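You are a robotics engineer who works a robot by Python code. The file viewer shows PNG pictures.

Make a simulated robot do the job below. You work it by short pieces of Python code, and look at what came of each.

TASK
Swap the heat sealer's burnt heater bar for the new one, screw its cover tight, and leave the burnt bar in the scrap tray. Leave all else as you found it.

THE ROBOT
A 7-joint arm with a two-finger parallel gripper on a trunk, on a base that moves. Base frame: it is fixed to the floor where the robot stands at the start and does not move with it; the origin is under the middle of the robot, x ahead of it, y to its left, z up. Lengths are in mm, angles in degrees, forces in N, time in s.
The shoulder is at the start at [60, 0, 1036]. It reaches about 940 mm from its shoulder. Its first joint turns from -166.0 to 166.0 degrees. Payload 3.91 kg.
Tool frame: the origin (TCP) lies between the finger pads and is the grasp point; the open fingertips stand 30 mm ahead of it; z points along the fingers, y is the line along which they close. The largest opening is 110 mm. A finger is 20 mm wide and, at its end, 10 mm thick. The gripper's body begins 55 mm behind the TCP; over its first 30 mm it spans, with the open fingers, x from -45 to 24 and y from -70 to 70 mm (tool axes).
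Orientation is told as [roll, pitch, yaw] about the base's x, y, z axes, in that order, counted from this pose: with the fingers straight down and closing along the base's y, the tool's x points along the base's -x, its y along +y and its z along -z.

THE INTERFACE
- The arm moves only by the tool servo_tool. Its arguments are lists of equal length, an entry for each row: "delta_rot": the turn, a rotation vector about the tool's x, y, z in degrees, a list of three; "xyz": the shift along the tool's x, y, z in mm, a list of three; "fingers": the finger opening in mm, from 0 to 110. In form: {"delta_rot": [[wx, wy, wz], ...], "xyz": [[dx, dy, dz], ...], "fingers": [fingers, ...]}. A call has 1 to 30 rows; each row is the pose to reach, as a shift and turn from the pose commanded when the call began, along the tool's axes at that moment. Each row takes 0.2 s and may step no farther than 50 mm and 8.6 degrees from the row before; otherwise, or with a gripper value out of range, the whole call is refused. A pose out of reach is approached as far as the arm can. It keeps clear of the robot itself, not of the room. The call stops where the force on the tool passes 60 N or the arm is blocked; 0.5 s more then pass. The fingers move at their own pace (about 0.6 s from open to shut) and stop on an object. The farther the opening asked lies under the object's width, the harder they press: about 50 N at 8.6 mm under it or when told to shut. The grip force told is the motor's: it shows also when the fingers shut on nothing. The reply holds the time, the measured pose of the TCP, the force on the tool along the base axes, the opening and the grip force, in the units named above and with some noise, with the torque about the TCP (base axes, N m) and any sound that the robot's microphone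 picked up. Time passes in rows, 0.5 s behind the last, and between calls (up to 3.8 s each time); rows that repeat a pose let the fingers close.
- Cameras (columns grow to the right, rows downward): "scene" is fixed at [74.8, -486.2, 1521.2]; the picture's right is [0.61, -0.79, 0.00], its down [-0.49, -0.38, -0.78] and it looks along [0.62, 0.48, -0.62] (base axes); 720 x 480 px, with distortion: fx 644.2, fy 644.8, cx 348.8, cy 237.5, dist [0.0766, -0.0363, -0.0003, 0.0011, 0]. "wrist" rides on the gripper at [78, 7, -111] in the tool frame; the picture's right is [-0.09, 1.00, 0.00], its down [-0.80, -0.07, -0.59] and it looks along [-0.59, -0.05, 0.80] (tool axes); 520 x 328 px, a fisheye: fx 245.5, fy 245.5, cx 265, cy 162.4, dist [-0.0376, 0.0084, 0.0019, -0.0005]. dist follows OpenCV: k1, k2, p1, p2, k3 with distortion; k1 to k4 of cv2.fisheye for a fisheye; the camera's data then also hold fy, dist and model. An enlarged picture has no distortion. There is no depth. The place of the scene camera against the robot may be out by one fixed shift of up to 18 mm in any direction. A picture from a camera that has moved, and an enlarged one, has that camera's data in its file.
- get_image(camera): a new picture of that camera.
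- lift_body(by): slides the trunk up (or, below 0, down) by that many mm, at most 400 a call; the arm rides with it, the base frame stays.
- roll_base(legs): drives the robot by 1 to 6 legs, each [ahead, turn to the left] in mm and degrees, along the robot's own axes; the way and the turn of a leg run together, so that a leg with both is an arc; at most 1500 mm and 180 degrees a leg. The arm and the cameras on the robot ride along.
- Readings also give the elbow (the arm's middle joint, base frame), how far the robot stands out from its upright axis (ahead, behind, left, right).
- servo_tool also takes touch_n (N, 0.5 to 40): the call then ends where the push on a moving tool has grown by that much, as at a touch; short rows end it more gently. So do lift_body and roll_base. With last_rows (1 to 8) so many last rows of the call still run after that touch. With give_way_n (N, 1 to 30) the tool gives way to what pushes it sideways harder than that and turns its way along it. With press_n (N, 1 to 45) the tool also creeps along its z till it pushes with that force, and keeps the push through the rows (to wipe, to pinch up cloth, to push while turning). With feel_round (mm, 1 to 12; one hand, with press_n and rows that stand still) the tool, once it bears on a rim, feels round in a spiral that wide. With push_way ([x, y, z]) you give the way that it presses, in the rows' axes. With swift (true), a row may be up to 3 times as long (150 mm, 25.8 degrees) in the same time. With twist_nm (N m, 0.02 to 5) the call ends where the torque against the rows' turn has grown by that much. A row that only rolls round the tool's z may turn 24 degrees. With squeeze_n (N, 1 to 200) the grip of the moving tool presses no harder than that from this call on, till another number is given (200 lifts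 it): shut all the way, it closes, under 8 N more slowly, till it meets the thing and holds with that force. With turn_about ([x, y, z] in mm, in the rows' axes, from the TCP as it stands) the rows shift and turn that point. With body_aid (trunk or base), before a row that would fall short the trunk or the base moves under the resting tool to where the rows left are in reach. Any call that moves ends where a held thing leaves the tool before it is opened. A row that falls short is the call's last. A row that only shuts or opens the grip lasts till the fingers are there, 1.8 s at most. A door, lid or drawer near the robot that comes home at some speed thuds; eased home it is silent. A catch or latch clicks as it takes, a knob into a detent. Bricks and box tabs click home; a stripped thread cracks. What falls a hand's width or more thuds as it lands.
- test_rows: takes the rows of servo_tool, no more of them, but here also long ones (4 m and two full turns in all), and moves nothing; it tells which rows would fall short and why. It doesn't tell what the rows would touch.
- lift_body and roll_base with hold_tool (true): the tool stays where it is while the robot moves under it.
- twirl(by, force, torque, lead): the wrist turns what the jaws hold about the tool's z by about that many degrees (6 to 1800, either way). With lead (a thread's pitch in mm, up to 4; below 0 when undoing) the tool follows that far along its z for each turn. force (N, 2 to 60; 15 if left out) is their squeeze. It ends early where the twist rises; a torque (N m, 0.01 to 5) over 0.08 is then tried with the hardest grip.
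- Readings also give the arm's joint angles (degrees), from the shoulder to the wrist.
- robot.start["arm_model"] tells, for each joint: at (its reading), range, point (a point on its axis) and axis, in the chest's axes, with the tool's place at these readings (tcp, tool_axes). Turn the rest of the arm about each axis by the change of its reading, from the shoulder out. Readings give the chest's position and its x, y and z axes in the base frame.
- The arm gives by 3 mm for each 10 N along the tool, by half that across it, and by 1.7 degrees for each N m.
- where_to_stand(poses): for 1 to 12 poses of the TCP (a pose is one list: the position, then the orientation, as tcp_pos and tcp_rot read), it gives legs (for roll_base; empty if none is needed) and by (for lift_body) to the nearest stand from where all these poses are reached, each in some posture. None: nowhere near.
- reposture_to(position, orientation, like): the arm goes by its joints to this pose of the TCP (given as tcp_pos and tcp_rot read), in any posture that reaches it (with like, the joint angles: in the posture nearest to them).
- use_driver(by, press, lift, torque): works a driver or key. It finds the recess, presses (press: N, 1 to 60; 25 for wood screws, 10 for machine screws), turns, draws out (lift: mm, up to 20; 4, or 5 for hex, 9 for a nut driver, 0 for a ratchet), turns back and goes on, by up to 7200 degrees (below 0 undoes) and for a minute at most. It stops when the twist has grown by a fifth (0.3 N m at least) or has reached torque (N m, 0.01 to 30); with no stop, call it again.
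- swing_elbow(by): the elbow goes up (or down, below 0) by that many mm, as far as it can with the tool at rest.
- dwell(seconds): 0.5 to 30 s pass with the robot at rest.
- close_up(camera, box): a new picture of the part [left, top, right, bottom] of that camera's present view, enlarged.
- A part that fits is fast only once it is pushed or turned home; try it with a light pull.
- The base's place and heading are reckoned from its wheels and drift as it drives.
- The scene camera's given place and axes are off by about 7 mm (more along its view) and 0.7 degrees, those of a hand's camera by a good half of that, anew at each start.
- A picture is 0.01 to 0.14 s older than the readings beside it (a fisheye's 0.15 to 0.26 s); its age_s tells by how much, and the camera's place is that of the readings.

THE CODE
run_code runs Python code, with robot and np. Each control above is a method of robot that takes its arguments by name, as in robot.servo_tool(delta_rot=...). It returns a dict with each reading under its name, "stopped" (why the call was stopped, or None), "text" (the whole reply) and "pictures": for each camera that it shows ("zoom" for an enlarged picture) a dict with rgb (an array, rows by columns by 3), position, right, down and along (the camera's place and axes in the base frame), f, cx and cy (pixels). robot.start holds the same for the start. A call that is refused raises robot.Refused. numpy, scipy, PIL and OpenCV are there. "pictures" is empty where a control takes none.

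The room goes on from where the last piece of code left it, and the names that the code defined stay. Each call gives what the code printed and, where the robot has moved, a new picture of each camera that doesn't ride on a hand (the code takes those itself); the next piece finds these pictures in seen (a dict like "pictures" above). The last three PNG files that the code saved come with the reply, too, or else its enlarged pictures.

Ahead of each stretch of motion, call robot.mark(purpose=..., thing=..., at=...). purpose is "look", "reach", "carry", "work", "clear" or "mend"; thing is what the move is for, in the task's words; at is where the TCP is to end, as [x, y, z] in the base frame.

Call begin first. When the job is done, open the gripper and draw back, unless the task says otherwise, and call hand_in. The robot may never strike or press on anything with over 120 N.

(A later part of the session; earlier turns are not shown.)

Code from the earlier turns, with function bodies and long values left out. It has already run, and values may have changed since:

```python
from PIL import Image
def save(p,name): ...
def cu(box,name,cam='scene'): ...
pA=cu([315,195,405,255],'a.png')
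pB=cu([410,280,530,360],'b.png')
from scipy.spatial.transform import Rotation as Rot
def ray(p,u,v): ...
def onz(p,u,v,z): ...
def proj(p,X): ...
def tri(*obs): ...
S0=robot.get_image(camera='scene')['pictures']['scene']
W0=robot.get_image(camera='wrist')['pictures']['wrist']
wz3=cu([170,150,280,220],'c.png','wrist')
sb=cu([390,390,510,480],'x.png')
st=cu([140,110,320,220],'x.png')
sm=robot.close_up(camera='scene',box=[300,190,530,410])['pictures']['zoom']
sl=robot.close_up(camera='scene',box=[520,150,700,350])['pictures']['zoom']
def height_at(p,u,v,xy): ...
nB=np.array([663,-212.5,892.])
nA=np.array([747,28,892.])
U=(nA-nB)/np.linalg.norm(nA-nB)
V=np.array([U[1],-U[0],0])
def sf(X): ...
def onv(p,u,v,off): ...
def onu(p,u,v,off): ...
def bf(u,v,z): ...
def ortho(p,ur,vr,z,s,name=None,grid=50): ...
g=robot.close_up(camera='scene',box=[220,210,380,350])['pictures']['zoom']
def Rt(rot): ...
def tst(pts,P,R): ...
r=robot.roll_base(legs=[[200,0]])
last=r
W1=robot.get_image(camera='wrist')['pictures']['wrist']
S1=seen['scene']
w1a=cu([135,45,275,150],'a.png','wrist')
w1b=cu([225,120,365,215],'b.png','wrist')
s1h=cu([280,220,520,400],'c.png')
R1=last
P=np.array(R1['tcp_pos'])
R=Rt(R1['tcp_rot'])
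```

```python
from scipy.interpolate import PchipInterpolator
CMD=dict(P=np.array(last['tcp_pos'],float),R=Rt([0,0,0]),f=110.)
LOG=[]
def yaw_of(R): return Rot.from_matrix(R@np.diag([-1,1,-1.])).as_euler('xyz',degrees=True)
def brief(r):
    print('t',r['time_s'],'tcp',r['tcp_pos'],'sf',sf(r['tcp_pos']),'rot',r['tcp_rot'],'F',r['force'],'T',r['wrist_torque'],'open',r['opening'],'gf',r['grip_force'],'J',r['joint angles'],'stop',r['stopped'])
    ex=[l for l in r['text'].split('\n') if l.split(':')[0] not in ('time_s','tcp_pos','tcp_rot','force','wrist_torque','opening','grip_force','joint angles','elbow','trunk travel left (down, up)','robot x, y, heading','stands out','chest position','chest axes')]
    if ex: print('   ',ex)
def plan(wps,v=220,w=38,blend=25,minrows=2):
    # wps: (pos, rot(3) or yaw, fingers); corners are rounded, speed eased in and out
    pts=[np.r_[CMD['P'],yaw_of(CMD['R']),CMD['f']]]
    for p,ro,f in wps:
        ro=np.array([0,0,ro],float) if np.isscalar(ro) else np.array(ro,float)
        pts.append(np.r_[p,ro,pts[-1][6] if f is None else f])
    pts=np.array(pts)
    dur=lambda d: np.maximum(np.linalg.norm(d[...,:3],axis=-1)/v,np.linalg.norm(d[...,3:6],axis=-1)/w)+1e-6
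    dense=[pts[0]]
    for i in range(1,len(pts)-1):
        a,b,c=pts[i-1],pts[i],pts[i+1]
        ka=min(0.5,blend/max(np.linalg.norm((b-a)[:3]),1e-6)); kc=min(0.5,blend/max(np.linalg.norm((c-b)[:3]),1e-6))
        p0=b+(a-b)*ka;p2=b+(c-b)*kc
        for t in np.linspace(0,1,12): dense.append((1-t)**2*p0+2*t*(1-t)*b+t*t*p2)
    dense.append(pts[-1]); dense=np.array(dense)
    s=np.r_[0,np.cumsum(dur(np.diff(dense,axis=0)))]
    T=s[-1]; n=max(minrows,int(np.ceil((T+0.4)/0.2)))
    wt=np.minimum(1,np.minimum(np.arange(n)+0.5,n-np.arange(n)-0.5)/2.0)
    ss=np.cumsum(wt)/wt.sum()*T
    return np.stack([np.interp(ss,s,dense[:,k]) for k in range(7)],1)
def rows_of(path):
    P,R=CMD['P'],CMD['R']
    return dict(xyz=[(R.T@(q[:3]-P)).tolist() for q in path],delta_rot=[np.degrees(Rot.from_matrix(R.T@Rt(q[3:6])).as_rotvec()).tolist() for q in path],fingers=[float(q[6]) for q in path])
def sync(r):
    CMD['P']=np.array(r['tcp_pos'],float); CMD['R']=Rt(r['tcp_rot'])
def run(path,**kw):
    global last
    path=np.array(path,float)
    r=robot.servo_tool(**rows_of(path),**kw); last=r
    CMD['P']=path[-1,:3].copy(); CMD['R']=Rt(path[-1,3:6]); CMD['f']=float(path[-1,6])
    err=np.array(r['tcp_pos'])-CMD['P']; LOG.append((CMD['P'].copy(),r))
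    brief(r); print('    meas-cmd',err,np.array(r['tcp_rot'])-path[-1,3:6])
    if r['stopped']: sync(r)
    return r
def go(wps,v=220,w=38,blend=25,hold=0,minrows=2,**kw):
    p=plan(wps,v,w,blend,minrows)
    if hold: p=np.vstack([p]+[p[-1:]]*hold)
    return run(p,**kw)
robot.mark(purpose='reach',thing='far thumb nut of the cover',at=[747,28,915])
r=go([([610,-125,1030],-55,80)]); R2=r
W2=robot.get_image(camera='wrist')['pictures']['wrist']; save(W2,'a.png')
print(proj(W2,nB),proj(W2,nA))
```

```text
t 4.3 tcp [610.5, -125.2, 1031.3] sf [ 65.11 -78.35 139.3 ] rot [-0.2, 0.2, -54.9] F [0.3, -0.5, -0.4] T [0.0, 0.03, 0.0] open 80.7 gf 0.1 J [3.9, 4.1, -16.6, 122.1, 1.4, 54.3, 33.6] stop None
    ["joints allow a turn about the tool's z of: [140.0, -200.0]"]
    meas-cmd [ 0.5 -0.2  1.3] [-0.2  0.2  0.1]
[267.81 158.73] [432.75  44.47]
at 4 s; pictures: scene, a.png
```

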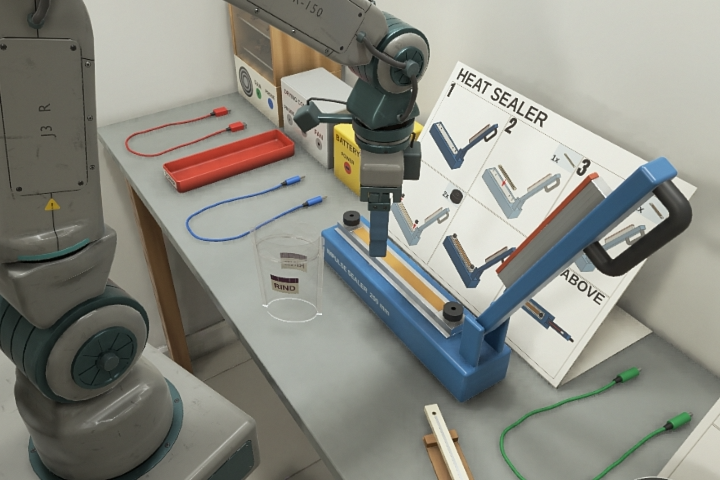

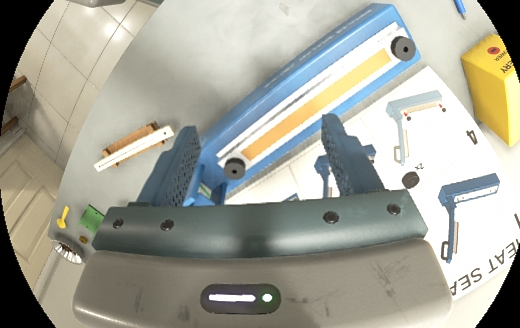

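```python
S2=seen['scene']
w2b=cu([195,125,285,205],'a.png','wrist')
w2a=cu([355,5,435,85],'b.png','wrist')
s2h=cu([290,90,470,270],'c.png')
w2n=robot.close_up(camera='wrist',box=[88,110,180,180])['pictures']['zoom']
w2f=robot.close_up(camera='wrist',box=[165,100,355,205])['pictures']['zoom']
s2f=robot.close_up(camera='scene',box=[320,185,440,265])['pictures']['zoom']
```

```text
at 4 s; pictures: a.png, b.png, c.png
```

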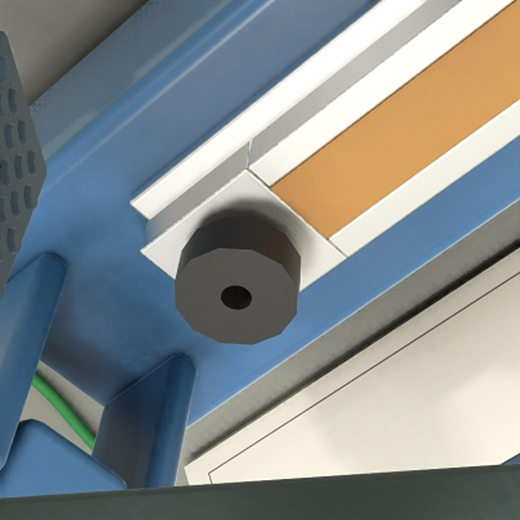

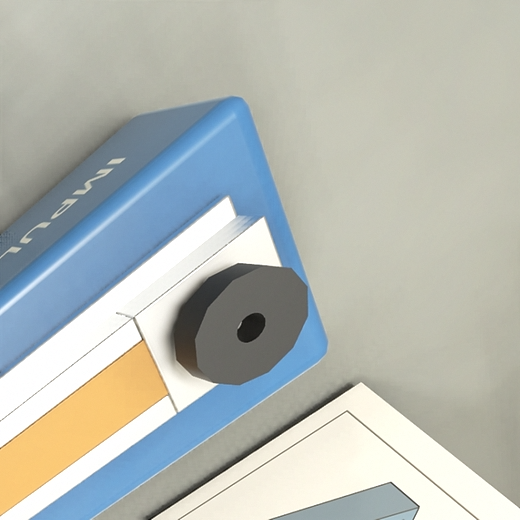

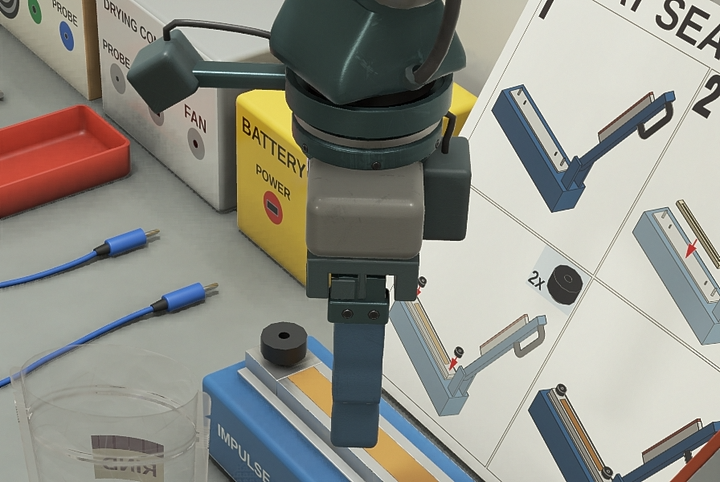

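```python
save(w2n,'a.png');save(w2f,'b.png');save(s2f,'c.png')
```

```text
at 4 s; pictures: a.png, b.png, c.png
```

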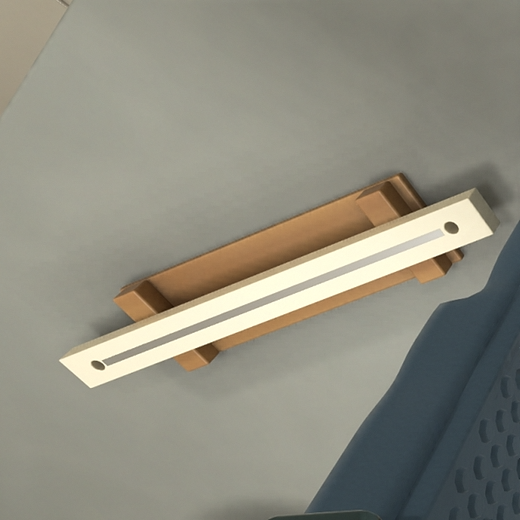

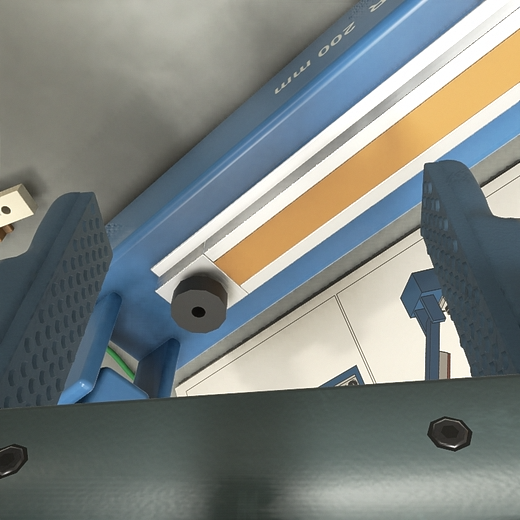

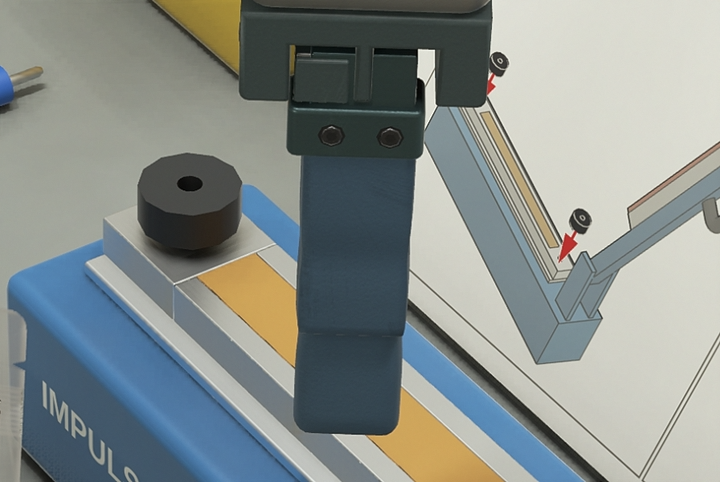

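```python
from scipy.optimize import least_squares
VIEW={0:robot.start,1:R1,2:R2}
OBS=[] # (name, view or 'S', pic, u, v, sigma px)
def ob(name,*l,s=1.5):
    for vw,p,u,v in l: OBS.append((name,vw,p,u,v,s))
ob('nutB',('S',pB,262,171),(2,w2b,236,297))
ob('nutA',('S',pA,293,164),(2,w2a,251,327.5))
ob('plB',('S',pB,222,348),(1,w1b,205,322),(2,w2b,130,201),s=2.5)
ob('cvB',('S',pB,248,297),(2,w2b,140,251),(1,w1b,206,350))
ob('smB',('S',pB,148,203),(2,w2b,247,169),(1,w1b,280,363))
ob('amB',('S',pB,171,190),(2,w2b,270,189))
ob('cvA',('S',pA,179,211),(2,w2a,265,217))
ob('smA',('S',pA,272,298),(2,w2a,134,318))
ob('smA2',('S',pA,408,245),(2,w2a,177,413))
ob('amA',('S',pA,303,289),(2,w2a,143,340))
ob('amA2',('S',pA,381,258),(2,w2a,168,395))
ob('plA',('S',pA,154,270),(2,w2a,229,196),s=2.5)
ob('cardl',('S',pA,514,214),(2,w2a,347,411))
ob('cardr',('S',sm,666,431),(2,w2b,185,467),s=2.5)
ob('h1',('S',sb,275.5,126.5),(1,w1a,458.5,391.5),(2,w2n,451.5,228),s=1)
ob('h2',(0,wz3,88,230),(1,w1a,96.5,184.5),(2,w2n,98,365.5),s=1)
ob('hold',('S',sb,213,258),(0,wz3,451,318),(1,w1a,451,322),(2,w2n,400,173),s=2.5)
TOBS=[] # tool-fixed: (name, view, cam, pic,u,v,s)
TOBS+= [('led',1,'S',s1h,272,146,1.5),('led',1,'W',W1,267,298,1),('s1',1,'S',s1h,408,270,1.5),('s1',1,'W',W1,118,224,1),('s2',1,'S',s1h,352,241,1.5),('s2',1,'W',W1,167,225,1),('s3',1,'S',s1h,228,175,1.5),('s3',1,'W',W1,331,217,1)]
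TOBS+= [((1,1),1,'S',s1h,185,303,3),((-1,1),1,'S',s1h,215,275,3),((1,1),1,'W',w1b,432,61,3),((-1,1),1,'W',w1b,421,155,3),((1,-1),1,'W',w1a,203,390,3),((-1,-1),1,'W',w1a,229,464,3)]
rv=lambda a: Rot.from_rotvec(np.radians(a)).as_matrix()
CAL=dict(sp=np.zeros(3),sr=np.zeros(3),wp=np.zeros(3),wr=np.zeros(3),view={})
EXTRA=[]
def ba(verbose=True):
    names=sorted({o[0] for o in OBS}); tn=sorted({o[0] for o in TOBS if isinstance(o[0],str)}); vs=sorted(VIEW)
    rays=[ray(o[2],o[3],o[4]) for o in OBS]; trays=[ray(o[3],o[4],o[5]) for o in TOBS]
    VP={v:(np.array(VIEW[v]['tcp_pos']),Rt(VIEW[v]['tcp_rot'])) for v in vs}
    L0=[]
    for n in names:
        l=[(o[2],o[3],o[4]) for o in OBS if o[0]==n]; L0.append(tri(*l)[0] if len(l)>1 else onz(*l[0],900))
    x0=np.r_[np.zeros(14+6*len(vs)),np.ravel(L0),np.tile([24,0,-60.],len(tn))]
    def unpack(x):
        k=14+6*len(vs)
        return x[:3],x[3:6],x[6:9],x[9:12],x[12:14],dict(zip(vs,x[14:k].reshape(-1,6))),dict(zip(names,x[k:k+3*len(names)].reshape(-1,3))),dict(zip(tn,x[k+3*len(names):].reshape(-1,3)))
    def res(x,show=False):
        sp,sr,wp,wr,fe,vv,L,TL=unpack(x); out=[sp/12,sr/0.6,wp/3,wr/0.35,fe/[0.7,2]]
        Rs=rv(sr);Rw=rv(wr); TP={}
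        for v in vs:
            out.append(vv[v]/([8,4,0.5,0.12,0.12,0.6] if v==0 else [0.4,0.4,0.4,0.12,0.12,0.12]))
            TP[v]=(VP[v][0]+vv[v][:3],rv(vv[v][3:])@VP[v][1])
        def rr(X,cam,v,o,d,p,s,nm):
            if cam=='S': q=Rs.T@(X-o-sp)
            else:
                P0,R0=VP[v];P,R=TP[v]; q=R0@(Rw.T@(R.T@(X-P)-R0.T@(o-P0)-wp))
            q=q/np.linalg.norm(q); e1=np.cross(p['down'],d);e1/=np.linalg.norm(e1);e2=np.cross(d,e1)
            e=np.array([q@e1,q@e2])*p['f']/s
            if show and np.abs(e).max()>1.5: print('  res',nm,cam,v,e*s)
            return e
        for (n,v,p,u,w,s),(o,d) in zip(OBS,rays): out.append(rr(L[n],'S' if v=='S' else 'W',v,o,d,p,s,n))
        for (n,v,cam,p,u,w,s),(o,d) in zip(TOBS,trays):
            t=TL[n] if isinstance(n,str) else np.array([n[0]*(10+fe[0]),n[1]*(VIEW[v]['opening']/2+fe[1]),30])
            out.append(rr(TP[v][0]+TP[v][1]@t,cam,v,o,d,p,s,n))
        for fn in EXTRA: out.append(np.atleast_1d(fn(L)))
        return np.concatenate(out)
    so=least_squares(res,x0,x_scale='jac'); res(so.x,verbose)
    sd=np.sqrt(np.diag(np.linalg.pinv(so.jac.T@so.jac)))
    sp,sr,wp,wr,fe,vv,L,TL=unpack(so.x); SD=unpack(sd)
    CAL.update(sp=sp,sr=sr,wp=wp,wr=wr,view=vv,L=L,TL=TL)
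    print('cost',so.cost,'n',len(so.fun)-len(x0));print('scene',sp,sr,'wrist',wp,wr,'+-',SD[2],SD[3],'fe',fe)
    if verbose:
        for v in vs: print(' view',v,vv[v])
        for n in names: print(' ',n,L[n],'+-',SD[6][n])
        print(TL)
    return L
EXTRA.append(lambda L:np.array([L['nutA'][2]-L['nutB'][2],L['smA'][2]-L['smB'][2],L['cvA'][2]-L['cvB'][2],L['h1'][2]-L['h2'][2],L['smA'][2]-L['smA2'][2]])/0.3)
L=ba()
```

```text
cost 6.774474674909029 n 52
scene [ 0.44 -1.83 -9.16] [-0.34  0.06 -0.18] wrist [-0.2   4.29  0.34] [ 0.01 -0.08  0.35] +- [1.29 0.68 1.95] [0.18 0.22 0.18] fe [-0.25  1.94]
 view 0 [ 3.89 -0.5   0.04 -0.   -0.02 -0.07]
 view 1 [ 0.08 -0.13  0.02 -0.02 -0.03 -0.04]
 view 2 [-0.09  0.14 -0.04  0.03  0.03 -0.01]
  amA [697.58 -20.57 898.28] +- [1.35 1.52 1.92]
  amA2 [714.68 -26.58 898.21] +- [1.45 1.52 1.99]
  amB [ 629.86 -214.66  898.75] +- [0.73 0.77 1.66]
  cardl [814.82  10.36 831.07] +- [2.7  2.28 3.16]
  cardr [ 671.19 -375.01  825.44] +- [1.39 1.8  2.8 ]
  cvA [702.3   13.57 898.44] +- [1.3  1.66 1.69]
  cvB [ 612.39 -244.24  898.49] +- [0.74 0.74 1.67]
  h1 [ 527.22 -276.6   842.5 ] +- [0.97 0.76 1.75]
  h2 [ 418.66 -412.6   842.49] +- [1.34 1.27 1.78]
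  hold [ 501.02 -277.86  822.39] +- [1.23 0.91 2.02]
  nutA [711.58  -7.29 913.86] +- [1.28 1.54 1.69]
  nutB [ 632.77 -233.83  913.84] +- [0.72 0.77 1.67]
  plA [696.9   15.65 885.95] +- [1.97 2.05 2.53]
  plB [ 607.   -242.46  885.83] +- [0.86 0.82 1.77]
  smA [691.21 -17.98 898.69] +- [1.15 1.46 1.67]
  smA2 [720.64 -28.64 898.7 ] +- [1.23 1.44 1.7 ]
  smB [ 623.37 -212.62  898.63] +- [0.72 0.76 1.65]
{'led': array([ 25.57,   6.52, -90.95]), 's1': array([ 24.22, -46.11, -66.93]), 's2': array([ 24.68, -25.14, -67.03]), 's3': array([ 23.69,  25.54, -66.04])}
at 4 s; pictures: none, as the robot has not moved
```

```python
def fixS(p):
    q=dict(p);Rs=rv(CAL['sr']); q['position']=np.array(p['position'])+CAL['sp']
    for k in('right','down','along'): q[k]=Rs@np.array(p[k])
    return q
def fixW(p,r,dv=np.zeros(6)):
    if isinstance(r,int): dv=CAL['view'].get(r,dv); r=VIEW[r]
    P0=np.array(r['tcp_pos']);R0=Rt(r['tcp_rot']);P=P0+dv[:3];R=rv(dv[3:])@R0
    q=dict(p); q['position']=P+R@(R0.T@(np.array(p['position'])-P0)+CAL['wp'])
    for k in('right','down','along'): q[k]=R@rv(CAL['wr'])@R0.T@np.array(p[k])
    return q
def toolW(p,r):
    P0=np.array(r['tcp_pos']);R0=Rt(r['tcp_rot'])
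    q=dict(p); q['position']=R0.T@(np.array(p['position'])-P0)+CAL['wp']
    for k in('right','down','along'): q[k]=rv(CAL['wr'])@R0.T@np.array(p[k])
    return q
def setframe():
    global nA,nB,U,V,YAW
    nA=CAL['L']['nutA'].copy();nB=CAL['L']['nutB'].copy(); nA[2]=nB[2]=0
    U=(nA-nB)/np.linalg.norm(nA-nB); V=np.array([U[1],-U[0],0]); YAW=np.degrees(np.arctan2(V[1],V[0]))-90; print('YAW',YAW,np.linalg.norm(nA-nB))
setframe(); zt=819
for nm,(u,v,off) in dict(red_low=(191,293,-7),red_top=(415,56,-7),lever_top1=(527,45,-13),lever_low=(145,410,-13),post1=(116,402,-23),post2=(160,437,-23)).items():
    print(nm,sf(onv(fixS(sl),u,v,off)),sf(onv(fixS(sl),u,v,off+3)))
print('red top width',sf(onz(fixS(sl),415,56,1200)),sf(onz(fixS(sl),432,53,1200)))
print('pouch foot',[sf(onz(fixS(g),u,v,zt+2)) for u,v in((231,329),(434,359),(335,387),(330,302))])
a=onz(fixS(g),434,359,zt+2); h=height_at(fixS(g),442,94,a); print('top',sf(h),[sf(onz(fixS(g),u,v,h[2])) for u,v in((187,60),(442,94),(310,122),(320,30))])
print('tray',[sf(onz(fixS(st),u,v,zt+26)) for u,v in ((93,242),(147,308),(617,153),(545,97))],sf(onz(fixS(st),155,354,zt)))
print('edge',sf(onz(fixS(S0),96,129,zt)),sf(onz(fixS(S0),345,478,zt)))
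print('newbar',sf(L['h1']),sf(L['h2']))
print('sealer foot',sf(onz(fixS(sm),461,465,zt)), sf(tri((fixS(sm),461,465),(fixW(w1b,1),92,189))[0]))
q=fixS(pA); e=onz(q,293,207,913.9); print('nut front edge',sf(e),sf(height_at(q,293,251,e)), np.linalg.norm(onz(q,223,166,913.9)-onz(q,363,163,913.9)))
for k in L: print(k,sf(L[k]))
P=np.array(R2['tcp_pos']);R=Rt(R2['tcp_rot']);q=fixS(s2h)
def ony(q,u,v,y):
    o,d=ray(q,u,v);o=R.T@(o-P);d=R.T@d;return o+d*(y-o[1])/d[1]
print('motor',ony(q,470,175,-20),ony(q,467,240,-20),'flange',ony(q,440,130,0),ony(q,452,80,0),'cam',ony(q,128,75,-15),ony(q,158,113,-15))
```

```text
YAW -109.1818685683593 239.8486451681576
red_low [ -62.69   -7.   1028.69] [ -60.21   -4.   1025.37]
red_top [-141.91   -7.   1202.61] [-139.98   -4.   1200.49]
lever_top1 [-184.74  -13.   1232.57] [-183.08  -10.   1230.62]
lever_low [-53.47 -13.   946.62] [-50.89 -10.   942.68]
post1 [-42.81 -23.   948.71] [-40.1  -20.   944.69]
post2 [-74.32 -23.   951.73] [-71.83 -20.   947.73]
red top width [-139.54   -3.31 1200.  ] [-141.56    3.47 1200.  ]
pouch foot [array([ 226.96, -168.53,  821.  ]), array([ 162.98, -103.58,  821.  ]), array([ 171.79, -147.52,  821.  ]), array([ 218.13, -123.95,  821.  ])]
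top [159.72 -98.08 967.53] [array([ 233.24, -171.82,  967.53]), array([159.72, -98.08, 967.53]), array([ 172.67, -149.58,  967.53]), array([ 221.78, -117.86,  967.53])]
tray [array([ 643.27, -161.91,  845.  ]), array([ 576.32, -161.43,  845.  ]), array([580.16,  87.47, 845.  ]), array([649.49,  84.04, 845.  ])] [ 577.1  -161.65  819.  ]
edge [ 895.98 -218.68  819.  ] [ -75.75 -217.13  819.  ]
newbar [-75.09 -85.64 842.5 ] [-239.2  -143.48  842.49]
sealer foot [-69.05 -33.34 819.  ] [-73.8  -38.84 828.28]
nut front edge [228.42  -7.52 913.9 ] [228.38  -7.46 903.25] 27.082973983334462
amA [222.71  -8.86 898.28]
amA2 [222.66   9.27 898.21]
amB [ 17.14  -9.04 898.75]
cardl [290.44  91.71 831.07]
cardr [-120.73   82.67  825.44]
cvA [256.5  -15.62 898.44]
cvB [-16.54 -15.83 898.49]
h1 [-75.09 -85.64 842.5 ]
h2 [-239.2  -143.48  842.49]
hold [ -84.88 -109.97  822.39]
nutA [239.85   0.   913.86]
nutB [  0.     0.   913.84]
plA [256.7  -21.4  885.95]
plB [-16.62 -21.5  885.83]
smA [223.06 -15.72 898.69]
smA2 [222.66  15.57 898.7 ]
smB [ 16.94 -15.84 898.63]
motor [-44.59 -20.   -97.13] [-45.82 -20.   -64.6 ] flange [ -32.01    0.   -106.74] [ -35.41    0.   -130.6 ] cam [  98.01  -15.   -136.85] [  86.29  -15.   -119.59]
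at 4 s; pictures: none, as the robot has not moved
```

```python
robot.mark(purpose='reach',thing='far thumb nut of the cover',at=bf(239.9,0,932).tolist())
r=go([(bf(239.9,0,1005),YAW+4,46),(bf(239.9,0,962),YAW,42)],blend=40); R3=r; VIEW[3]=r
W3=robot.get_image(camera='wrist')['pictures']['wrist']; save(W3,'a.png')
def zoomat(cam,X,half,name=None,r=None):
    if cam=='wrist':
        p=robot.get_image(camera='wrist')['pictures']['wrist']; u,v=proj(fixW(p,last if r is None else r),X); W,H=520,328; hw=half
    else: u,v=proj(fixS(S0),X); W,H=720,480; hw=half*1.5
    u=np.clip(u,hw,W-hw);v=np.clip(v,half,H-half)
    q=robot.close_up(camera=cam,box=[int(u-hw),int(v-half),int(u+hw),int(v+half)])['pictures']['zoom']
    if name: save(q,name)
    return q
w3a=zoomat('wrist',L['nutA']-[0,0,8],55,'b.png')
s3=zoomat('scene',L['nutA']+[0,0,15],45,'c.png')
print(proj(fixW(w3a,r),L['nutA']))
```

```text
t 6.8 tcp [711.1, -8.6, 965.1] sf [238.46  -0.02 965.1 ] rot [-0.1, 0.2, -109.3] F [0.4, -0.9, 0.2] T [0.02, 0.01, 0.02] open 42.8 gf 0.1 J [-11.3, 20.5, -14.6, 112.9, 7.2, 47.4, 101.8] stop None
    ["joints allow a turn about the tool's z of: [120.0, -340.0]"]
    meas-cmd [-0.49 -1.36  3.1 ] [-0.1   0.2  -0.12]
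[265.02 305.02]
at 7 s; pictures: scene, a.png, b.png, c.png
```

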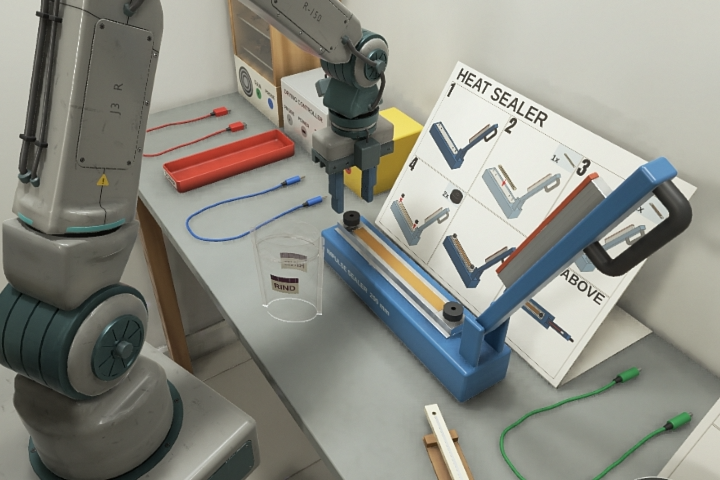

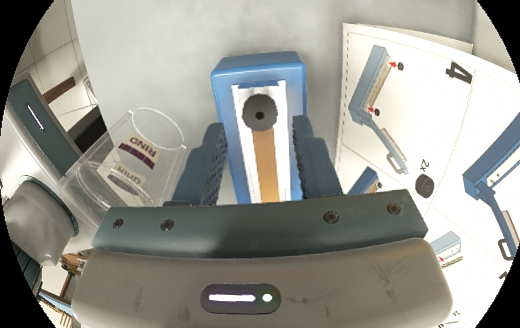

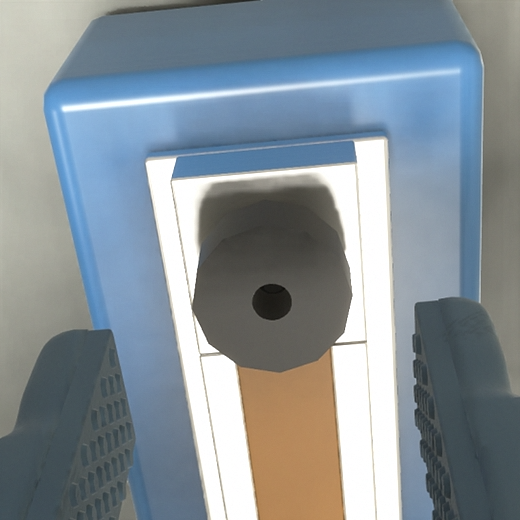

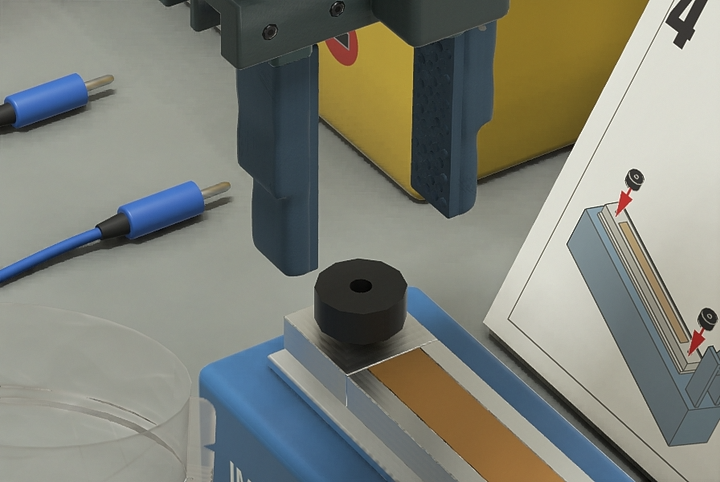

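```python
ob('nutA',(3,w3a,272,302)); ob('cvA',(3,w3a,171.5,179)); ob('smA',(3,w3a,201,356)); ob('smA2',(3,w3a,366,342)); ob('plA',(3,w3a,146,160),s=2.5)
TOBS+=[((1,1),3,'W',w3a,415,302,3),((1,-1),3,'W',w3a,111,330,3),((-1,-1),3,'W',w3a,135,440,4),((-1,1),3,'W',w3a,415,412,4),((-1,1),3,'S',s3,448,219,2.5),((1,1),3,'S',s3,411,186,2.5),((-1,-1),3,'S',s3,318,268,2.5)]
L=ba(); setframe(); print(sf(R3['tcp_pos']))
```

```text
res (1, -1) W 1 [ 5.35 -0.91]
  res (-1, -1) W 1 [ 5.88 -0.17]
cost 13.464092076740783 n 76
scene [ 0.42 -3.14 -9.73] [-0.32  0.05 -0.14] wrist [-0.74  3.22  1.06] [-0.1  -0.04  0.3 ] +- [0.59 0.53 0.8 ] [0.16 0.18 0.14] fe [-0.34  1.08]
 view 0 [ 3.85 -0.68  0.03 -0.   -0.01 -0.07]
 view 1 [-0.   -0.14 -0.06 -0.03 -0.03 -0.05]
 view 2 [ 0.12  0.28  0.08  0.04 -0.    0.02]
 view 3 [-0.13 -0.13 -0.02  0.01  0.03 -0.01]
  amA [697.68 -20.87 897.57] +- [0.97 0.77 1.14]
  amA2 [714.81 -26.85 897.47] +- [1.04 0.78 1.18]
  amB [ 630.03 -215.13  897.95] +- [0.58 0.52 0.73]
  cardl [815.53  10.56 829.84] +- [2.06 1.39 2.15]
  cardr [ 671.72 -375.47  824.23] +- [1.29 1.68 1.94]
  cvA [702.66  13.57 897.44] +- [0.51 0.55 0.59]
  cvB [ 612.63 -244.72  897.54] +- [0.61 0.57 0.61]
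  h1 [ 527.58 -277.07  841.31] +- [0.83 0.7  0.82]
  h2 [ 419.14 -413.09  841.26] +- [1.09 1.14 0.87]
  hold [ 501.37 -278.31  821.23] +- [1.09 0.87 1.3 ]
  nutA [711.83  -7.54 913.04] +- [0.47 0.49 0.57]
  nutB [ 632.94 -234.3   913.03] +- [0.57 0.55 0.6 ]
  plA [697.04  15.37 885.21] +- [0.6  0.64 0.79]
  plB [ 607.23 -242.92  884.94] +- [0.76 0.67 0.93]
  smA [691.46 -18.32 897.86] +- [0.48 0.5  0.58]
  smA2 [721.   -28.82 897.82] +- [0.48 0.49 0.6 ]
  smB [ 623.54 -213.09  897.81] +- [0.56 0.51 0.61]
{'led': array([ 25.6 ,   5.6 , -90.43]), 's1': array([ 23.9 , -46.83, -66.22]), 's2': array([ 24.45, -25.89, -66.44]), 's3': array([ 24.16,  24.35, -66.13])}
YAW -109.18204342646706 240.09447820496436
[238.85  -0.34 965.1 ]
at 7 s; pictures: none, as the robot has not moved
```

```python
CMD['P']=np.array(last['tcp_pos'])+CAL['view'][3][:3]; CMD['R']=Rt([-0.1,0.15,-109.25])
r=go([(bf(240.1,0,931),YAW,36)],v=100)
w4=zoomat('wrist',L['nutA']-[0,0,4],45,'a.png')
s4=zoomat('scene',L['nutA']+[0,0,5],35,'b.png')
print(proj(fixW(w4,r),L['nutA'])); R4=r
```

```text
t 8.0 tcp [713.0, -7.1, 928.6] sf [240.89   0.96 928.6 ] rot [0.3, -0.1, -109.3] F [0.7, 0.8, 0.1] T [-0.01, -0.02, 0.01] open 35.8 gf 0.0 J [-11.1, 23.9, -14.1, 114.8, 8.3, 41.9, 101.1] stop None
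    ["joints allow a turn about the tool's z of: [120.0, -340.0]"]
    meas-cmd [ 1.17  0.43 -2.4 ] [ 0.3  -0.1  -0.12]
[262.42 289.66]
at 8 s; pictures: scene, a.png, b.png
```

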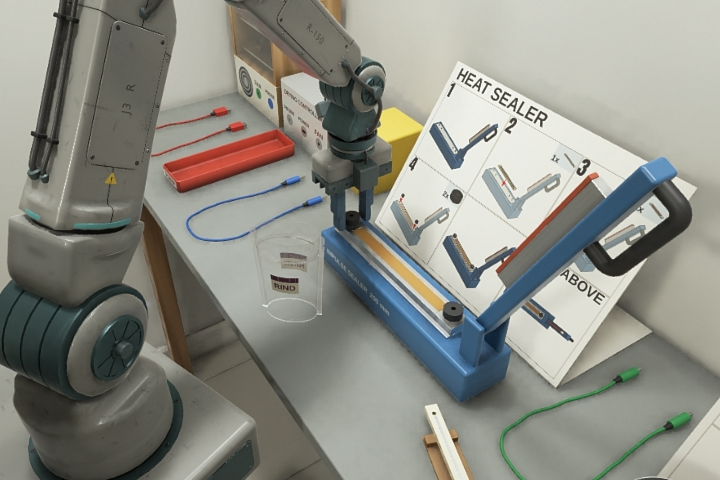

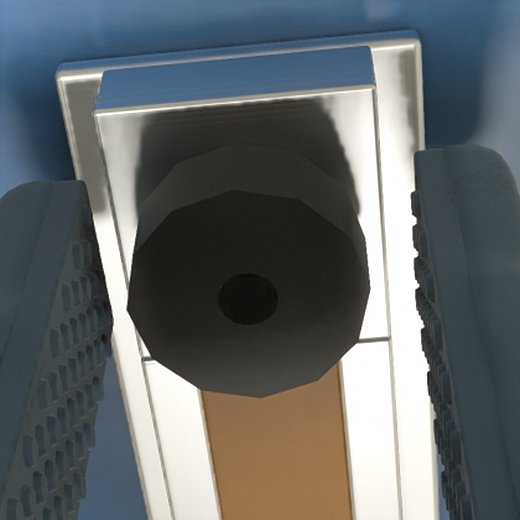

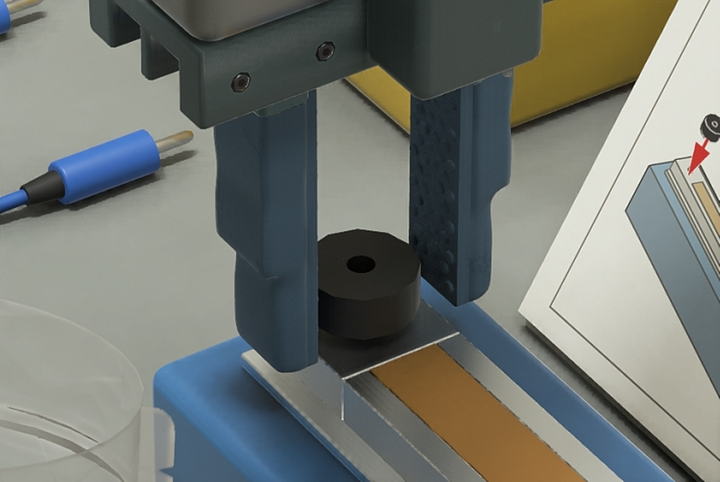

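```python
P0=np.array(robot.start['tcp_pos']);R0=Rt(robot.start['tcp_rot'])
def camaxes(p): return np.stack([p['right'],p['down'],p['along']],1)
for p,r in ((W0,robot.start),(W1,R1),(W2,R2),(W3,R3),(w4,R4)):
    R=Rt(r['tcp_rot']); print(R.T@(p['position']-np.array(r['tcp_pos'])),np.degrees(Rot.from_matrix(R.T@camaxes(p)).as_rotvec()))
w4b=zoomat('wrist',L['nutA']-[0,0,4],45,'a.png'); print(w4b['position'],w4['position'],w4b['age_s'])
print(onz(toolW(w4,R4),248,299,15.4), onz(toolW(w4,R4),83,181,30), onz(toolW(w4,R4),415,152,30))
im=np.asarray(w4b['rgb']).astype(float); Image.fromarray(np.clip(im*3,0,255).astype(np.uint8)).save('a.png')
```

```text
[  77.8     7.   -114.24] [-27.57 -29.97  91.5 ]
[  79.82    6.86 -112.74] [-27.5  -30.06  91.49]
[  77.43    5.47 -111.35] [-27.7  -30.19  91.55]
[  79.26    7.79 -110.84] [-27.76 -30.16  91.56]
[  77.3     5.56 -112.71] [-27.66 -30.09  91.52]
[ 743.3   64.4 1041.2] [ 743.3   64.4 1041.2] 0.198
[-1.73 -2.72 15.4 ] [  6.97 -21.21  30.  ] [ 7.   17.08 30.  ]
at 8 s; pictures: a.png
```

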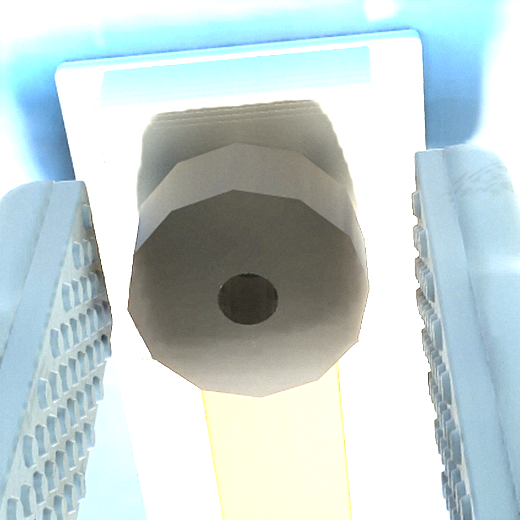

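```python
AM=robot.start['arm_model']
def fk(J):
    T=np.eye(4)
    for j in range(7):
        a=np.array(AM['axis'][j]);a=a/np.linalg.norm(a);p=np.array(AM['point'][j]);Rj=rv(a*(J[j]-AM['at'][j])); M=np.eye(4);M[:3,:3]=Rj;M[:3,3]=p-Rj@p;T=T@M
    return T[:3,:3]@np.array(AM['tcp'])+T[:3,3], T[:3,:3]@np.array(AM['tool_axes']).T
MR=Rot.from_rotvec(np.radians([-27.64,-30.09,91.52])).as_matrix(); MP=np.array([78,7,-111.])
def campose(p):
    u,s,vt=np.linalg.svd(camaxes(p)); R=(u@vt)@MR.T; return np.array(p['position'])-R@MP,R
for p,r in ((W0,robot.start),(W1,R1),(W2,R2),(W3,R3),(w4,R4)):
    P,R=campose(p); Pf,Rf=fk(r['joint angles'])
    print('cam',P,yaw_of(R),'tcp',r['tcp_pos'],r['tcp_rot'],'fk',Pf,yaw_of(Rf),'chest',r['chest position'],r['trunk travel left (down, up)'],'cam-fk',P-Pf)
```

```text
cam [ 231.77 -256.09 1052.27] [0.02 0.02 0.05] tcp [231.8, -256.2, 1049.2] [0.0, -0.1, 0.0] fk [ 232.53 -256.68   15.54] [-0.04  0.   -0.04] chest [-0.6, 0.9, 1035.1] [-481.0, 129.0] cam-fk [  -0.75    0.59 1036.73]
cam [ 435.07 -257.65 1051.29] [-0.08  0.01 -0.07] tcp [437.1, -257.4, 1049.7] [0.0, -0.1, -0.1] fk [ 232.53 -256.68   15.54] [-0.04  0.   -0.04] chest [204.1, -1.4, 1035.3] [-481.0, 129.0] cam-fk [ 202.54   -0.97 1035.75]
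cam [ 609.61 -126.76 1031.79] [ -0.21   0.1  -54.95] tcp [610.5, -125.2, 1031.3] [-0.2, 0.2, -54.9] fk [ 406.15 -124.87   -3.71] [ -0.21   0.24 -54.87] chest [203.8, -1.4, 1035.3] [-481.0, 129.0] cam-fk [ 203.46   -1.89 1035.5 ]
cam [712.21  -7.89 965.09] [  -0.05    0.08 -109.35] tcp [711.1, -8.6, 965.1] [-0.1, 0.2, -109.3] fk [507.69  -6.13 -70.96] [  -0.03    0.23 -109.09] chest [204.0, -1.4, 1035.3] [-481.0, 129.0] cam-fk [ 204.52   -1.76 1036.05]
cam [711.43  -7.32 930.32] [   0.32   -0.11 -109.29] tcp [713.0, -7.1, 928.6] [0.3, -0.1, -109.3] fk [ 508.19   -5.01 -106.24] [   0.37   -0.02 -109.09] chest [203.9, -1.4, 1035.3] [-481.0, 129.0] cam-fk [ 203.24   -2.3  1036.56]
at 8 s; pictures: none, as the robot has not moved
```

```python
def est(r,p=None):
    Pf,Rf=fk(r['joint angles']); C=np.array(r['chest axes']).T; Pf=np.array(r['chest position'])+C@Pf; Rf=C@Rf
    Ps=[np.array(r['tcp_pos']),Pf]; Rs=[Rt(r['tcp_rot']),Rf]; w=[1,1.5]
    if p is not None: a,b=campose(p);Ps.append(a);Rs.append(b);w.append(1)
    return np.average(Ps,axis=0,weights=w),Rot.from_matrix(np.array(Rs)).mean(weights=w).as_matrix()
VIEW[4]=R4; VPIC={0:W0,1:W1,2:W2,3:W3,4:w4}
print([VIEW[v]['chest axes'][0] for v in VIEW])
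def toolW(p):
    q=dict(p); q['position']=MP+CAL['wp']; M=rv(CAL['wr'])@MR
    q['right'],q['down'],q['along']=M.T; return q
def vpose(v):
    P,R=est(VIEW[v],VPIC[v]);dv=CAL['view'].get(v,np.zeros(6)); return P+dv[:3],rv(dv[3:])@R
def fixW(p,r):
    P,R=vpose(r) if isinstance(r,int) else est(r,p)
    q=toolW(p); q['position']=P+R@q['position']
    for k in('right','down','along'): q[k]=R@q[k]
    return q
def cray(p,u,v):
    q=dict(p);q['right'],q['down'],q['along']=np.eye(3);return ray(q,u,v)[1]
SP=np.array(S0['position']);_u,_s,_vt=np.linalg.svd(camaxes(S0));SR=_u@_vt
def ba(verbose=True):
    names=sorted({o[0] for o in OBS}); tn=sorted({o[0] for o in TOBS if isinstance(o[0],str)}); vs=sorted(VIEW)
    rays=[cray(o[2],o[3],o[4]) for o in OBS]; trays=[cray(o[3],o[4],o[5]) for o in TOBS]
    VP={v:est(VIEW[v],VPIC[v]) for v in vs}
    L0=[]
    for n in names:
        l=[(o[2],o[3],o[4]) for o in OBS if o[0]==n]; L0.append(CAL['L'][n] if n in CAL['L'] else tri(*l)[0] if len(l)>1 else onz(*l[0],900))
    x0=np.r_[np.zeros(14+6*len(vs)),np.ravel(L0),np.tile([24,0,-60.],len(tn))]
    def unpack(x):
        k=14+6*len(vs)
        return x[:3],x[3:6],x[6:9],x[9:12],x[12:14],dict(zip(vs,x[14:k].reshape(-1,6))),dict(zip(names,x[k:k+3*len(names)].reshape(-1,3))),dict(zip(tn,x[k+3*len(names):].reshape(-1,3)))
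    def res(x,show=False):
        sp,sr,wp,wr,fe,vv,L,TL=unpack(x); out=[sp/12,sr/0.6,wp/3,wr/0.35,fe/[0.7,2]]
        Rs=rv(sr)@SR;Rw=rv(wr)@MR; TP={}
        for v in vs:
            out.append(vv[v]/([8,4,0.6,0.1,0.1,0.6] if v==0 else [0.6,0.6,0.6,0.1,0.1,0.1]))
            TP[v]=(VP[v][0]+vv[v][:3],rv(vv[v][3:])@VP[v][1])
        def rr(X,cam,v,d,p,s,nm):
            q=Rs.T@(X-SP-sp) if cam=='S' else Rw.T@(TP[v][1].T@(X-TP[v][0])-MP-wp)
            e=(q[:2]/q[2]-d[:2]/d[2])*p['f']/s*(d[2]**2 if p.get('model')=='fisheye' else 1)
            if show and np.abs(e).max()>1.5: print('  res',nm,cam,v,e*s)
            return e
        for (n,v,p,u,w,s),d in zip(OBS,rays): out.append(rr(L[n],'S' if v=='S' else 'W',v,d,p,s,n))
        for (n,v,cam,p,u,w,s),d in zip(TOBS,trays):
            t=TL[n] if isinstance(n,str) else np.array([n[0]*(10+fe[0]),n[1]*(VIEW[v]['opening']/2+fe[1]),30])
            out.append(rr(TP[v][0]+TP[v][1]@t,cam,v,d,p,s,n))
        for fn in EXTRA: out.append(np.atleast_1d(fn(L)))
        return np.concatenate(out)
    so=least_squares(res,x0,x_scale='jac'); res(so.x,True)
    sd=np.sqrt(np.diag(np.linalg.pinv(so.jac.T@so.jac)))
    sp,sr,wp,wr,fe,vv,L,TL=unpack(so.x); SD=unpack(sd)
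    CAL.update(sp=sp,sr=sr,wp=wp,wr=wr,view=vv,L=L,TL=TL)
    print('cost',so.cost,'n',len(so.fun)-len(x0));print('scene',sp,sr,'wrist',wp,wr,'+-',SD[2],SD[3],'fe',fe)
    if verbose:
        for v in vs: print(' view',v,vv[v])
        for n in names: print(' ',n,L[n],'+-',SD[6][n])
    return L
ob('nutA',(4,w4,248,299),s=2); ob('cvA',(4,w4,94,113),s=2); ob('smA',(4,w4,142,360),s=2); ob('smA2',(4,w4,388,340),s=2); ob('plA',(4,w4,56,72),s=3)
TOBS+=[((1,1),4,'W',w4,415,152,3),((1,-1),4,'W',w4,83,181,3),((-1,1),4,'S',s4,457,306,3),((-1,-1),4,'S',s4,318,364,3)]
L=ba(); setframe(); P,R=vpose(4); print(sf(P),yaw_of(R),R.T@(L['nutA']-P))
```

```text
[[1.0, 0.0, 0.0], [1.0, -0.0022, -0.0002], [1.0, -0.002, 0.0001], [1.0, -0.002, -0.0001], [1.0, -0.002, 0.0]]
cost 10.175276370578912 n 94
scene [ -0.    -3.11 -11.66] [-0.29 -0.06 -0.08] wrist [0.73 3.86 1.08] [-0.04 -0.18  0.3 ] +- [0.53 0.45 0.73] [0.14 0.17 0.13] fe [-0.37  0.99]
 view 0 [ 4.97 -0.67  0.07 -0.   -0.01 -0.02]
 view 1 [-0.05  0.02 -0.06  0.    0.01 -0.  ]
 view 2 [ 0.2  -0.12  0.07 -0.01 -0.01 -0.01]
 view 3 [-0.41  0.18  0.03  0.01  0.02 -0.  ]
 view 4 [ 0.23 -0.06 -0.09 -0.01 -0.01 -0.  ]
  amA [697.83 -20.05 897.34] +- [0.75 0.57 0.91]
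  amA2 [714.93 -26.07 897.34] +- [0.79 0.58 0.93]
  amB [ 630.17 -214.46  897.78] +- [0.62 0.54 0.69]
  cardl [814.85  10.91 830.71] +- [1.41 0.93 1.58]
  cardr [ 671.7  -374.73  824.78] +- [1.25 1.51 1.75]
  cvA [702.6   14.23 897.51] +- [0.46 0.49 0.52]
  cvB [ 612.69 -244.12  897.55] +- [0.64 0.58 0.56]
  h1 [ 527.61 -276.57  841.48] +- [0.81 0.7  0.76]
  h2 [ 419.16 -412.4   841.48] +- [1.06 1.1  0.81]
  hold [ 501.42 -277.84  821.4 ] +- [1.01 0.84 1.14]
  nutA [711.88  -6.73 912.86] +- [0.44 0.45 0.52]
  nutB [ 633.08 -233.65  912.86] +- [0.61 0.57 0.56]
  plA [697.03  16.14 885.13] +- [0.51 0.53 0.66]
  plB [ 607.33 -242.32  884.86] +- [0.77 0.67 0.88]
  smA [691.5  -17.62 897.73] +- [0.44 0.45 0.53]
  smA2 [720.97 -28.02 897.7 ] +- [0.44 0.45 0.54]
  smB [ 623.68 -212.46  897.66] +- [0.59 0.53 0.56]
YAW -109.15067029526841 240.21858166271292
[239.79   0.68 929.2 ] [   0.34   -0.07 -109.26] [ 0.45 -0.78 16.34]
at 8 s; pictures: none, as the robot has not moved
```

```python
CMD['P']=vpose(4)[0]-[0,0,0.4]; CMD['R']=vpose(4)[1]
robot.mark(purpose='work',thing='far thumb nut of the cover',at=bf(240.2,0,930.5).tolist())
q=np.r_[bf(240.2,0,930.5),0,0,YAW]
r=run([np.r_[q,32],np.r_[q,0]],squeeze_n=30)
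t0=r['time_s']
r=robot.twirl(by=-360,force=30,torque=0.8,lead=-1.0); last=r; print(r['text'])
s5=robot.close_up(camera='scene',box=[300,175,405,245])['pictures']['zoom']; save(s5,'b.png')
w5=zoomat('wrist',L['nutA']-[0,0,4],45,'a.png')
```

```text
t 8.8 tcp [713.1, -6.3, 932.2] sf [241.02   1.01 932.2 ] rot [-0.1, -0.1, -109.3] F [2.6, 1.7, 0.4] T [0.01, -0.04, -0.06] open 25.8 gf 26.8 J [-11.2, 23.8, -14.2, 114.5, 8.2, 42.6, 101.3] stop None
    ["joints allow a turn about the tool's z of: [120.0, -340.0]"]
    meas-cmd [1.22 0.45 1.7 ] [-0.1  -0.1  -0.15]
time_s: 20.4
tcp_pos: [713.4, -7.5, 934.8]
tcp_rot: [-0.1, 0.1, 70.9]
force: [-0.1, -0.3, 0.0]
mean force: [-0.1, -0.15, -2.82]
wrist_torque: [-0.01, 0.03, -0.01]
opening: 40.9
grip_force: 0.1
joint angles: [21.2, 24.9, 25.1, 114.2, -14.9, 44.0, -58.4]
elbow: [450.9, -54.6, 1366.9]
trunk travel left (down, up): [-481.0, 129.0]
robot x, y, heading: [204.8, 1.1, 0.0]
stands out: [569.0, 250.0, 258.0, 258.0]
chest position: [203.9, -1.3, 1035.5]
chest axes: [[1.0, -0.002, 0.0001], [0.002, 1.0, -0.0001], [-0.0001, 0.0001, 1.0]]
fingers rolled: -360.0
strokes: 3
at 20 s; pictures: scene, b.png, a.png
```

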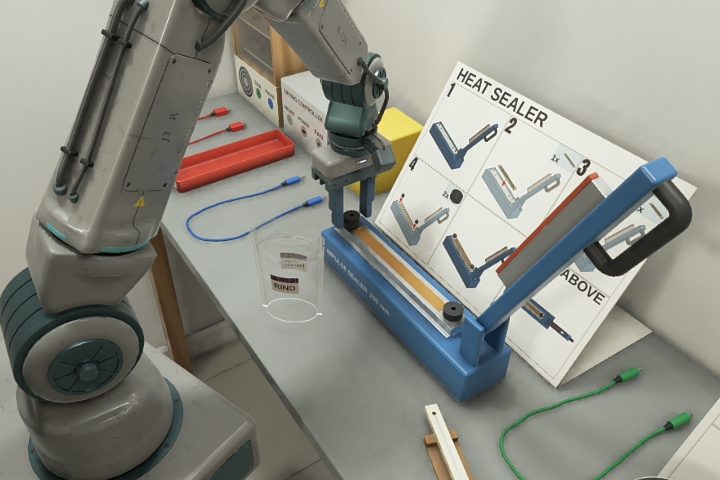

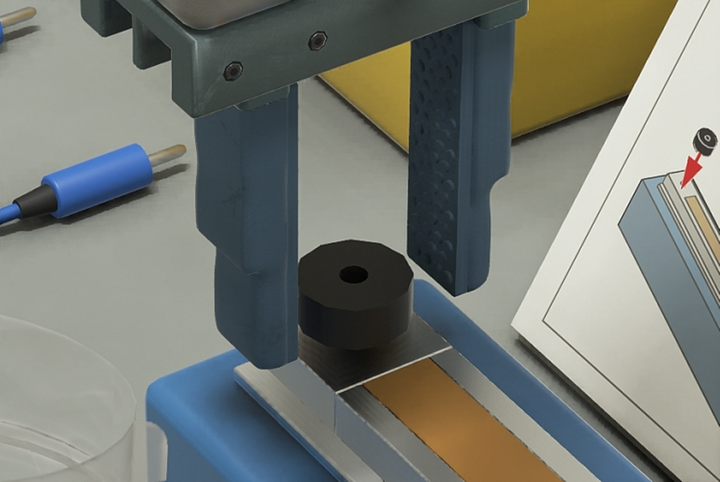

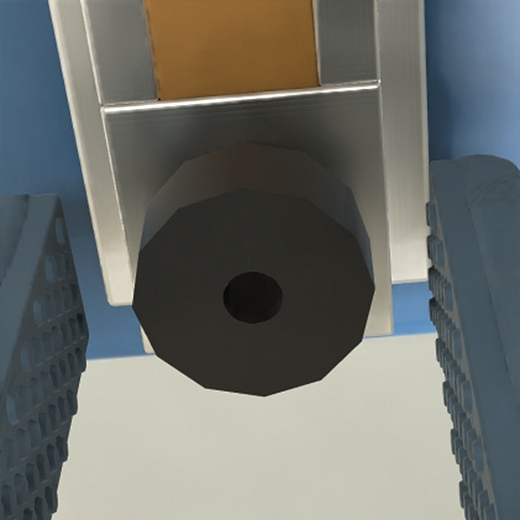

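```python
VIEW[5]=last;VPIC[5]=w5
print(height_at(fixS(s5),353.5,274.5,L['nutA']),height_at(fixS(s4),361,264,L['nutA']),height_at(fixS(pA),293,164,L['nutA']))
ob('nutA_1',('S',s5,353.5,274.5),(5,w5,253,297.5)); ob('smA',(5,w5,380,81),s=2.5); ob('smA2',(5,w5,101,105),s=2.5); ob('amA',(5,w5,319,85),s=2.5); ob('amA2',(5,w5,160,100),s=2.5)
TOBS+=[((1,1),5,'W',w5,429,162,3),((1,-1),5,'W',w5,57,194,3),((1,-1),5,'S',s5,455,296,3),((1,1),5,'S',s5,298,361,3)]
L=ba(); setframe(); print(sf(vpose(5)[0]))
```

```text
[711.81  -6.63 913.8 ] [711.85  -6.69 912.81] [711.89  -6.73 912.9 ]
cost 13.905158264233762 n 111
scene [ -0.28  -2.74 -12.17] [-0.29 -0.1  -0.11] wrist [0.79 3.89 1.23] [-0.06 -0.22  0.32] +- [0.5  0.43 0.68] [0.14 0.16 0.12] fe [-0.37  0.94]
 view 0 [ 4.98 -0.6   0.06 -0.   -0.01 -0.01]
 view 1 [-0.03  0.01 -0.04 -0.    0.01 -0.  ]
 view 2 [ 0.27 -0.11  0.15 -0.01 -0.02 -0.01]
 view 3 [-0.2   0.1   0.09  0.01  0.02 -0.  ]
 view 4 [ 0.45 -0.16  0.01 -0.01 -0.01 -0.  ]
 view 5 [-0.52  0.17 -0.24  0.    0.01 -0.  ]
  amA [698.02 -20.13 897.49] +- [0.46 0.43 0.69]
  amA2 [715.35 -26.02 897.27] +- [0.51 0.44 0.75]
  amB [ 630.33 -214.49  897.82] +- [0.6  0.53 0.65]
  cardl [815.14  10.72 830.87] +- [1.36 0.86 1.52]
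  cardr [ 671.8  -374.77  824.95] +- [1.23 1.51 1.72]
  cvA [702.88  14.11 897.57] +- [0.39 0.4  0.48]
  cvB [ 612.83 -244.13  897.6 ] +- [0.62 0.57 0.52]
  h1 [ 527.79 -276.54  841.47] +- [0.79 0.69 0.73]
  h2 [ 419.26 -412.27  841.46] +- [1.03 1.09 0.79]
  hold [ 501.63 -277.79  821.41] +- [0.98 0.83 1.13]
  nutA [712.15  -6.83 912.91] +- [0.37 0.38 0.47]
  nutA_1 [712.45  -6.42 913.64] +- [0.5  0.59 0.82]
  nutB [ 633.21 -233.68  912.91] +- [0.6  0.56 0.52]
  plA [697.32  16.01 885.2 ] +- [0.44 0.45 0.63]
  plB [ 607.48 -242.34  884.9 ] +- [0.76 0.66 0.85]
  smA [691.69 -17.74 897.78] +- [0.36 0.36 0.48]
  smA2 [721.33 -28.18 897.77] +- [0.37 0.36 0.5 ]
  smB [ 623.84 -212.49  897.71] +- [0.57 0.51 0.52]
YAW -109.185741363963 240.18934205208888
[240.16   0.43 934.39]
at 20 s; pictures: none, as the robot has not moved
```

```python
r=robot.twirl(by=-720,force=30,torque=0.8,lead=-1.0); last=r; print(r['text'])
s6=robot.close_up(camera='scene',box=[300,175,405,245])['pictures']['zoom']; save(s6,'b.png')
w6=zoomat('wrist',L['nutA']-[0,0,4],45,'a.png'); print(sf(est(r,w6)[0]))
```

```text
time_s: 50.1
tcp_pos: [713.4, -6.4, 937.5]
tcp_rot: [0.5, -0.6, 71.4]
force: [-0.2, 0.4, 0.2]
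mean force: [-0.4, 0.15, -1.82]
wrist_torque: [0.03, 0.02, 0.0]
opening: 40.9
grip_force: 0.0
joint angles: [20.7, 24.8, 24.2, 113.9, -13.4, 44.4, -60.3]
elbow: [445.9, -53.4, 1369.0]
trunk travel left (down, up): [-482.0, 128.0]
robot x, y, heading: [204.8, 1.1, 0.0]
stands out: [570.0, 250.0, 258.0, 258.0]
chest position: [205.2, -0.5, 1037.7]
chest axes: [[1.0, -0.0019, 0.0], [0.0019, 1.0, -0.0001], [0.0, 0.0001, 1.0]]
fingers rolled: -720.0
strokes: 6
[241.07   1.12 937.88]
at 50 s; pictures: scene, b.png, a.png
```

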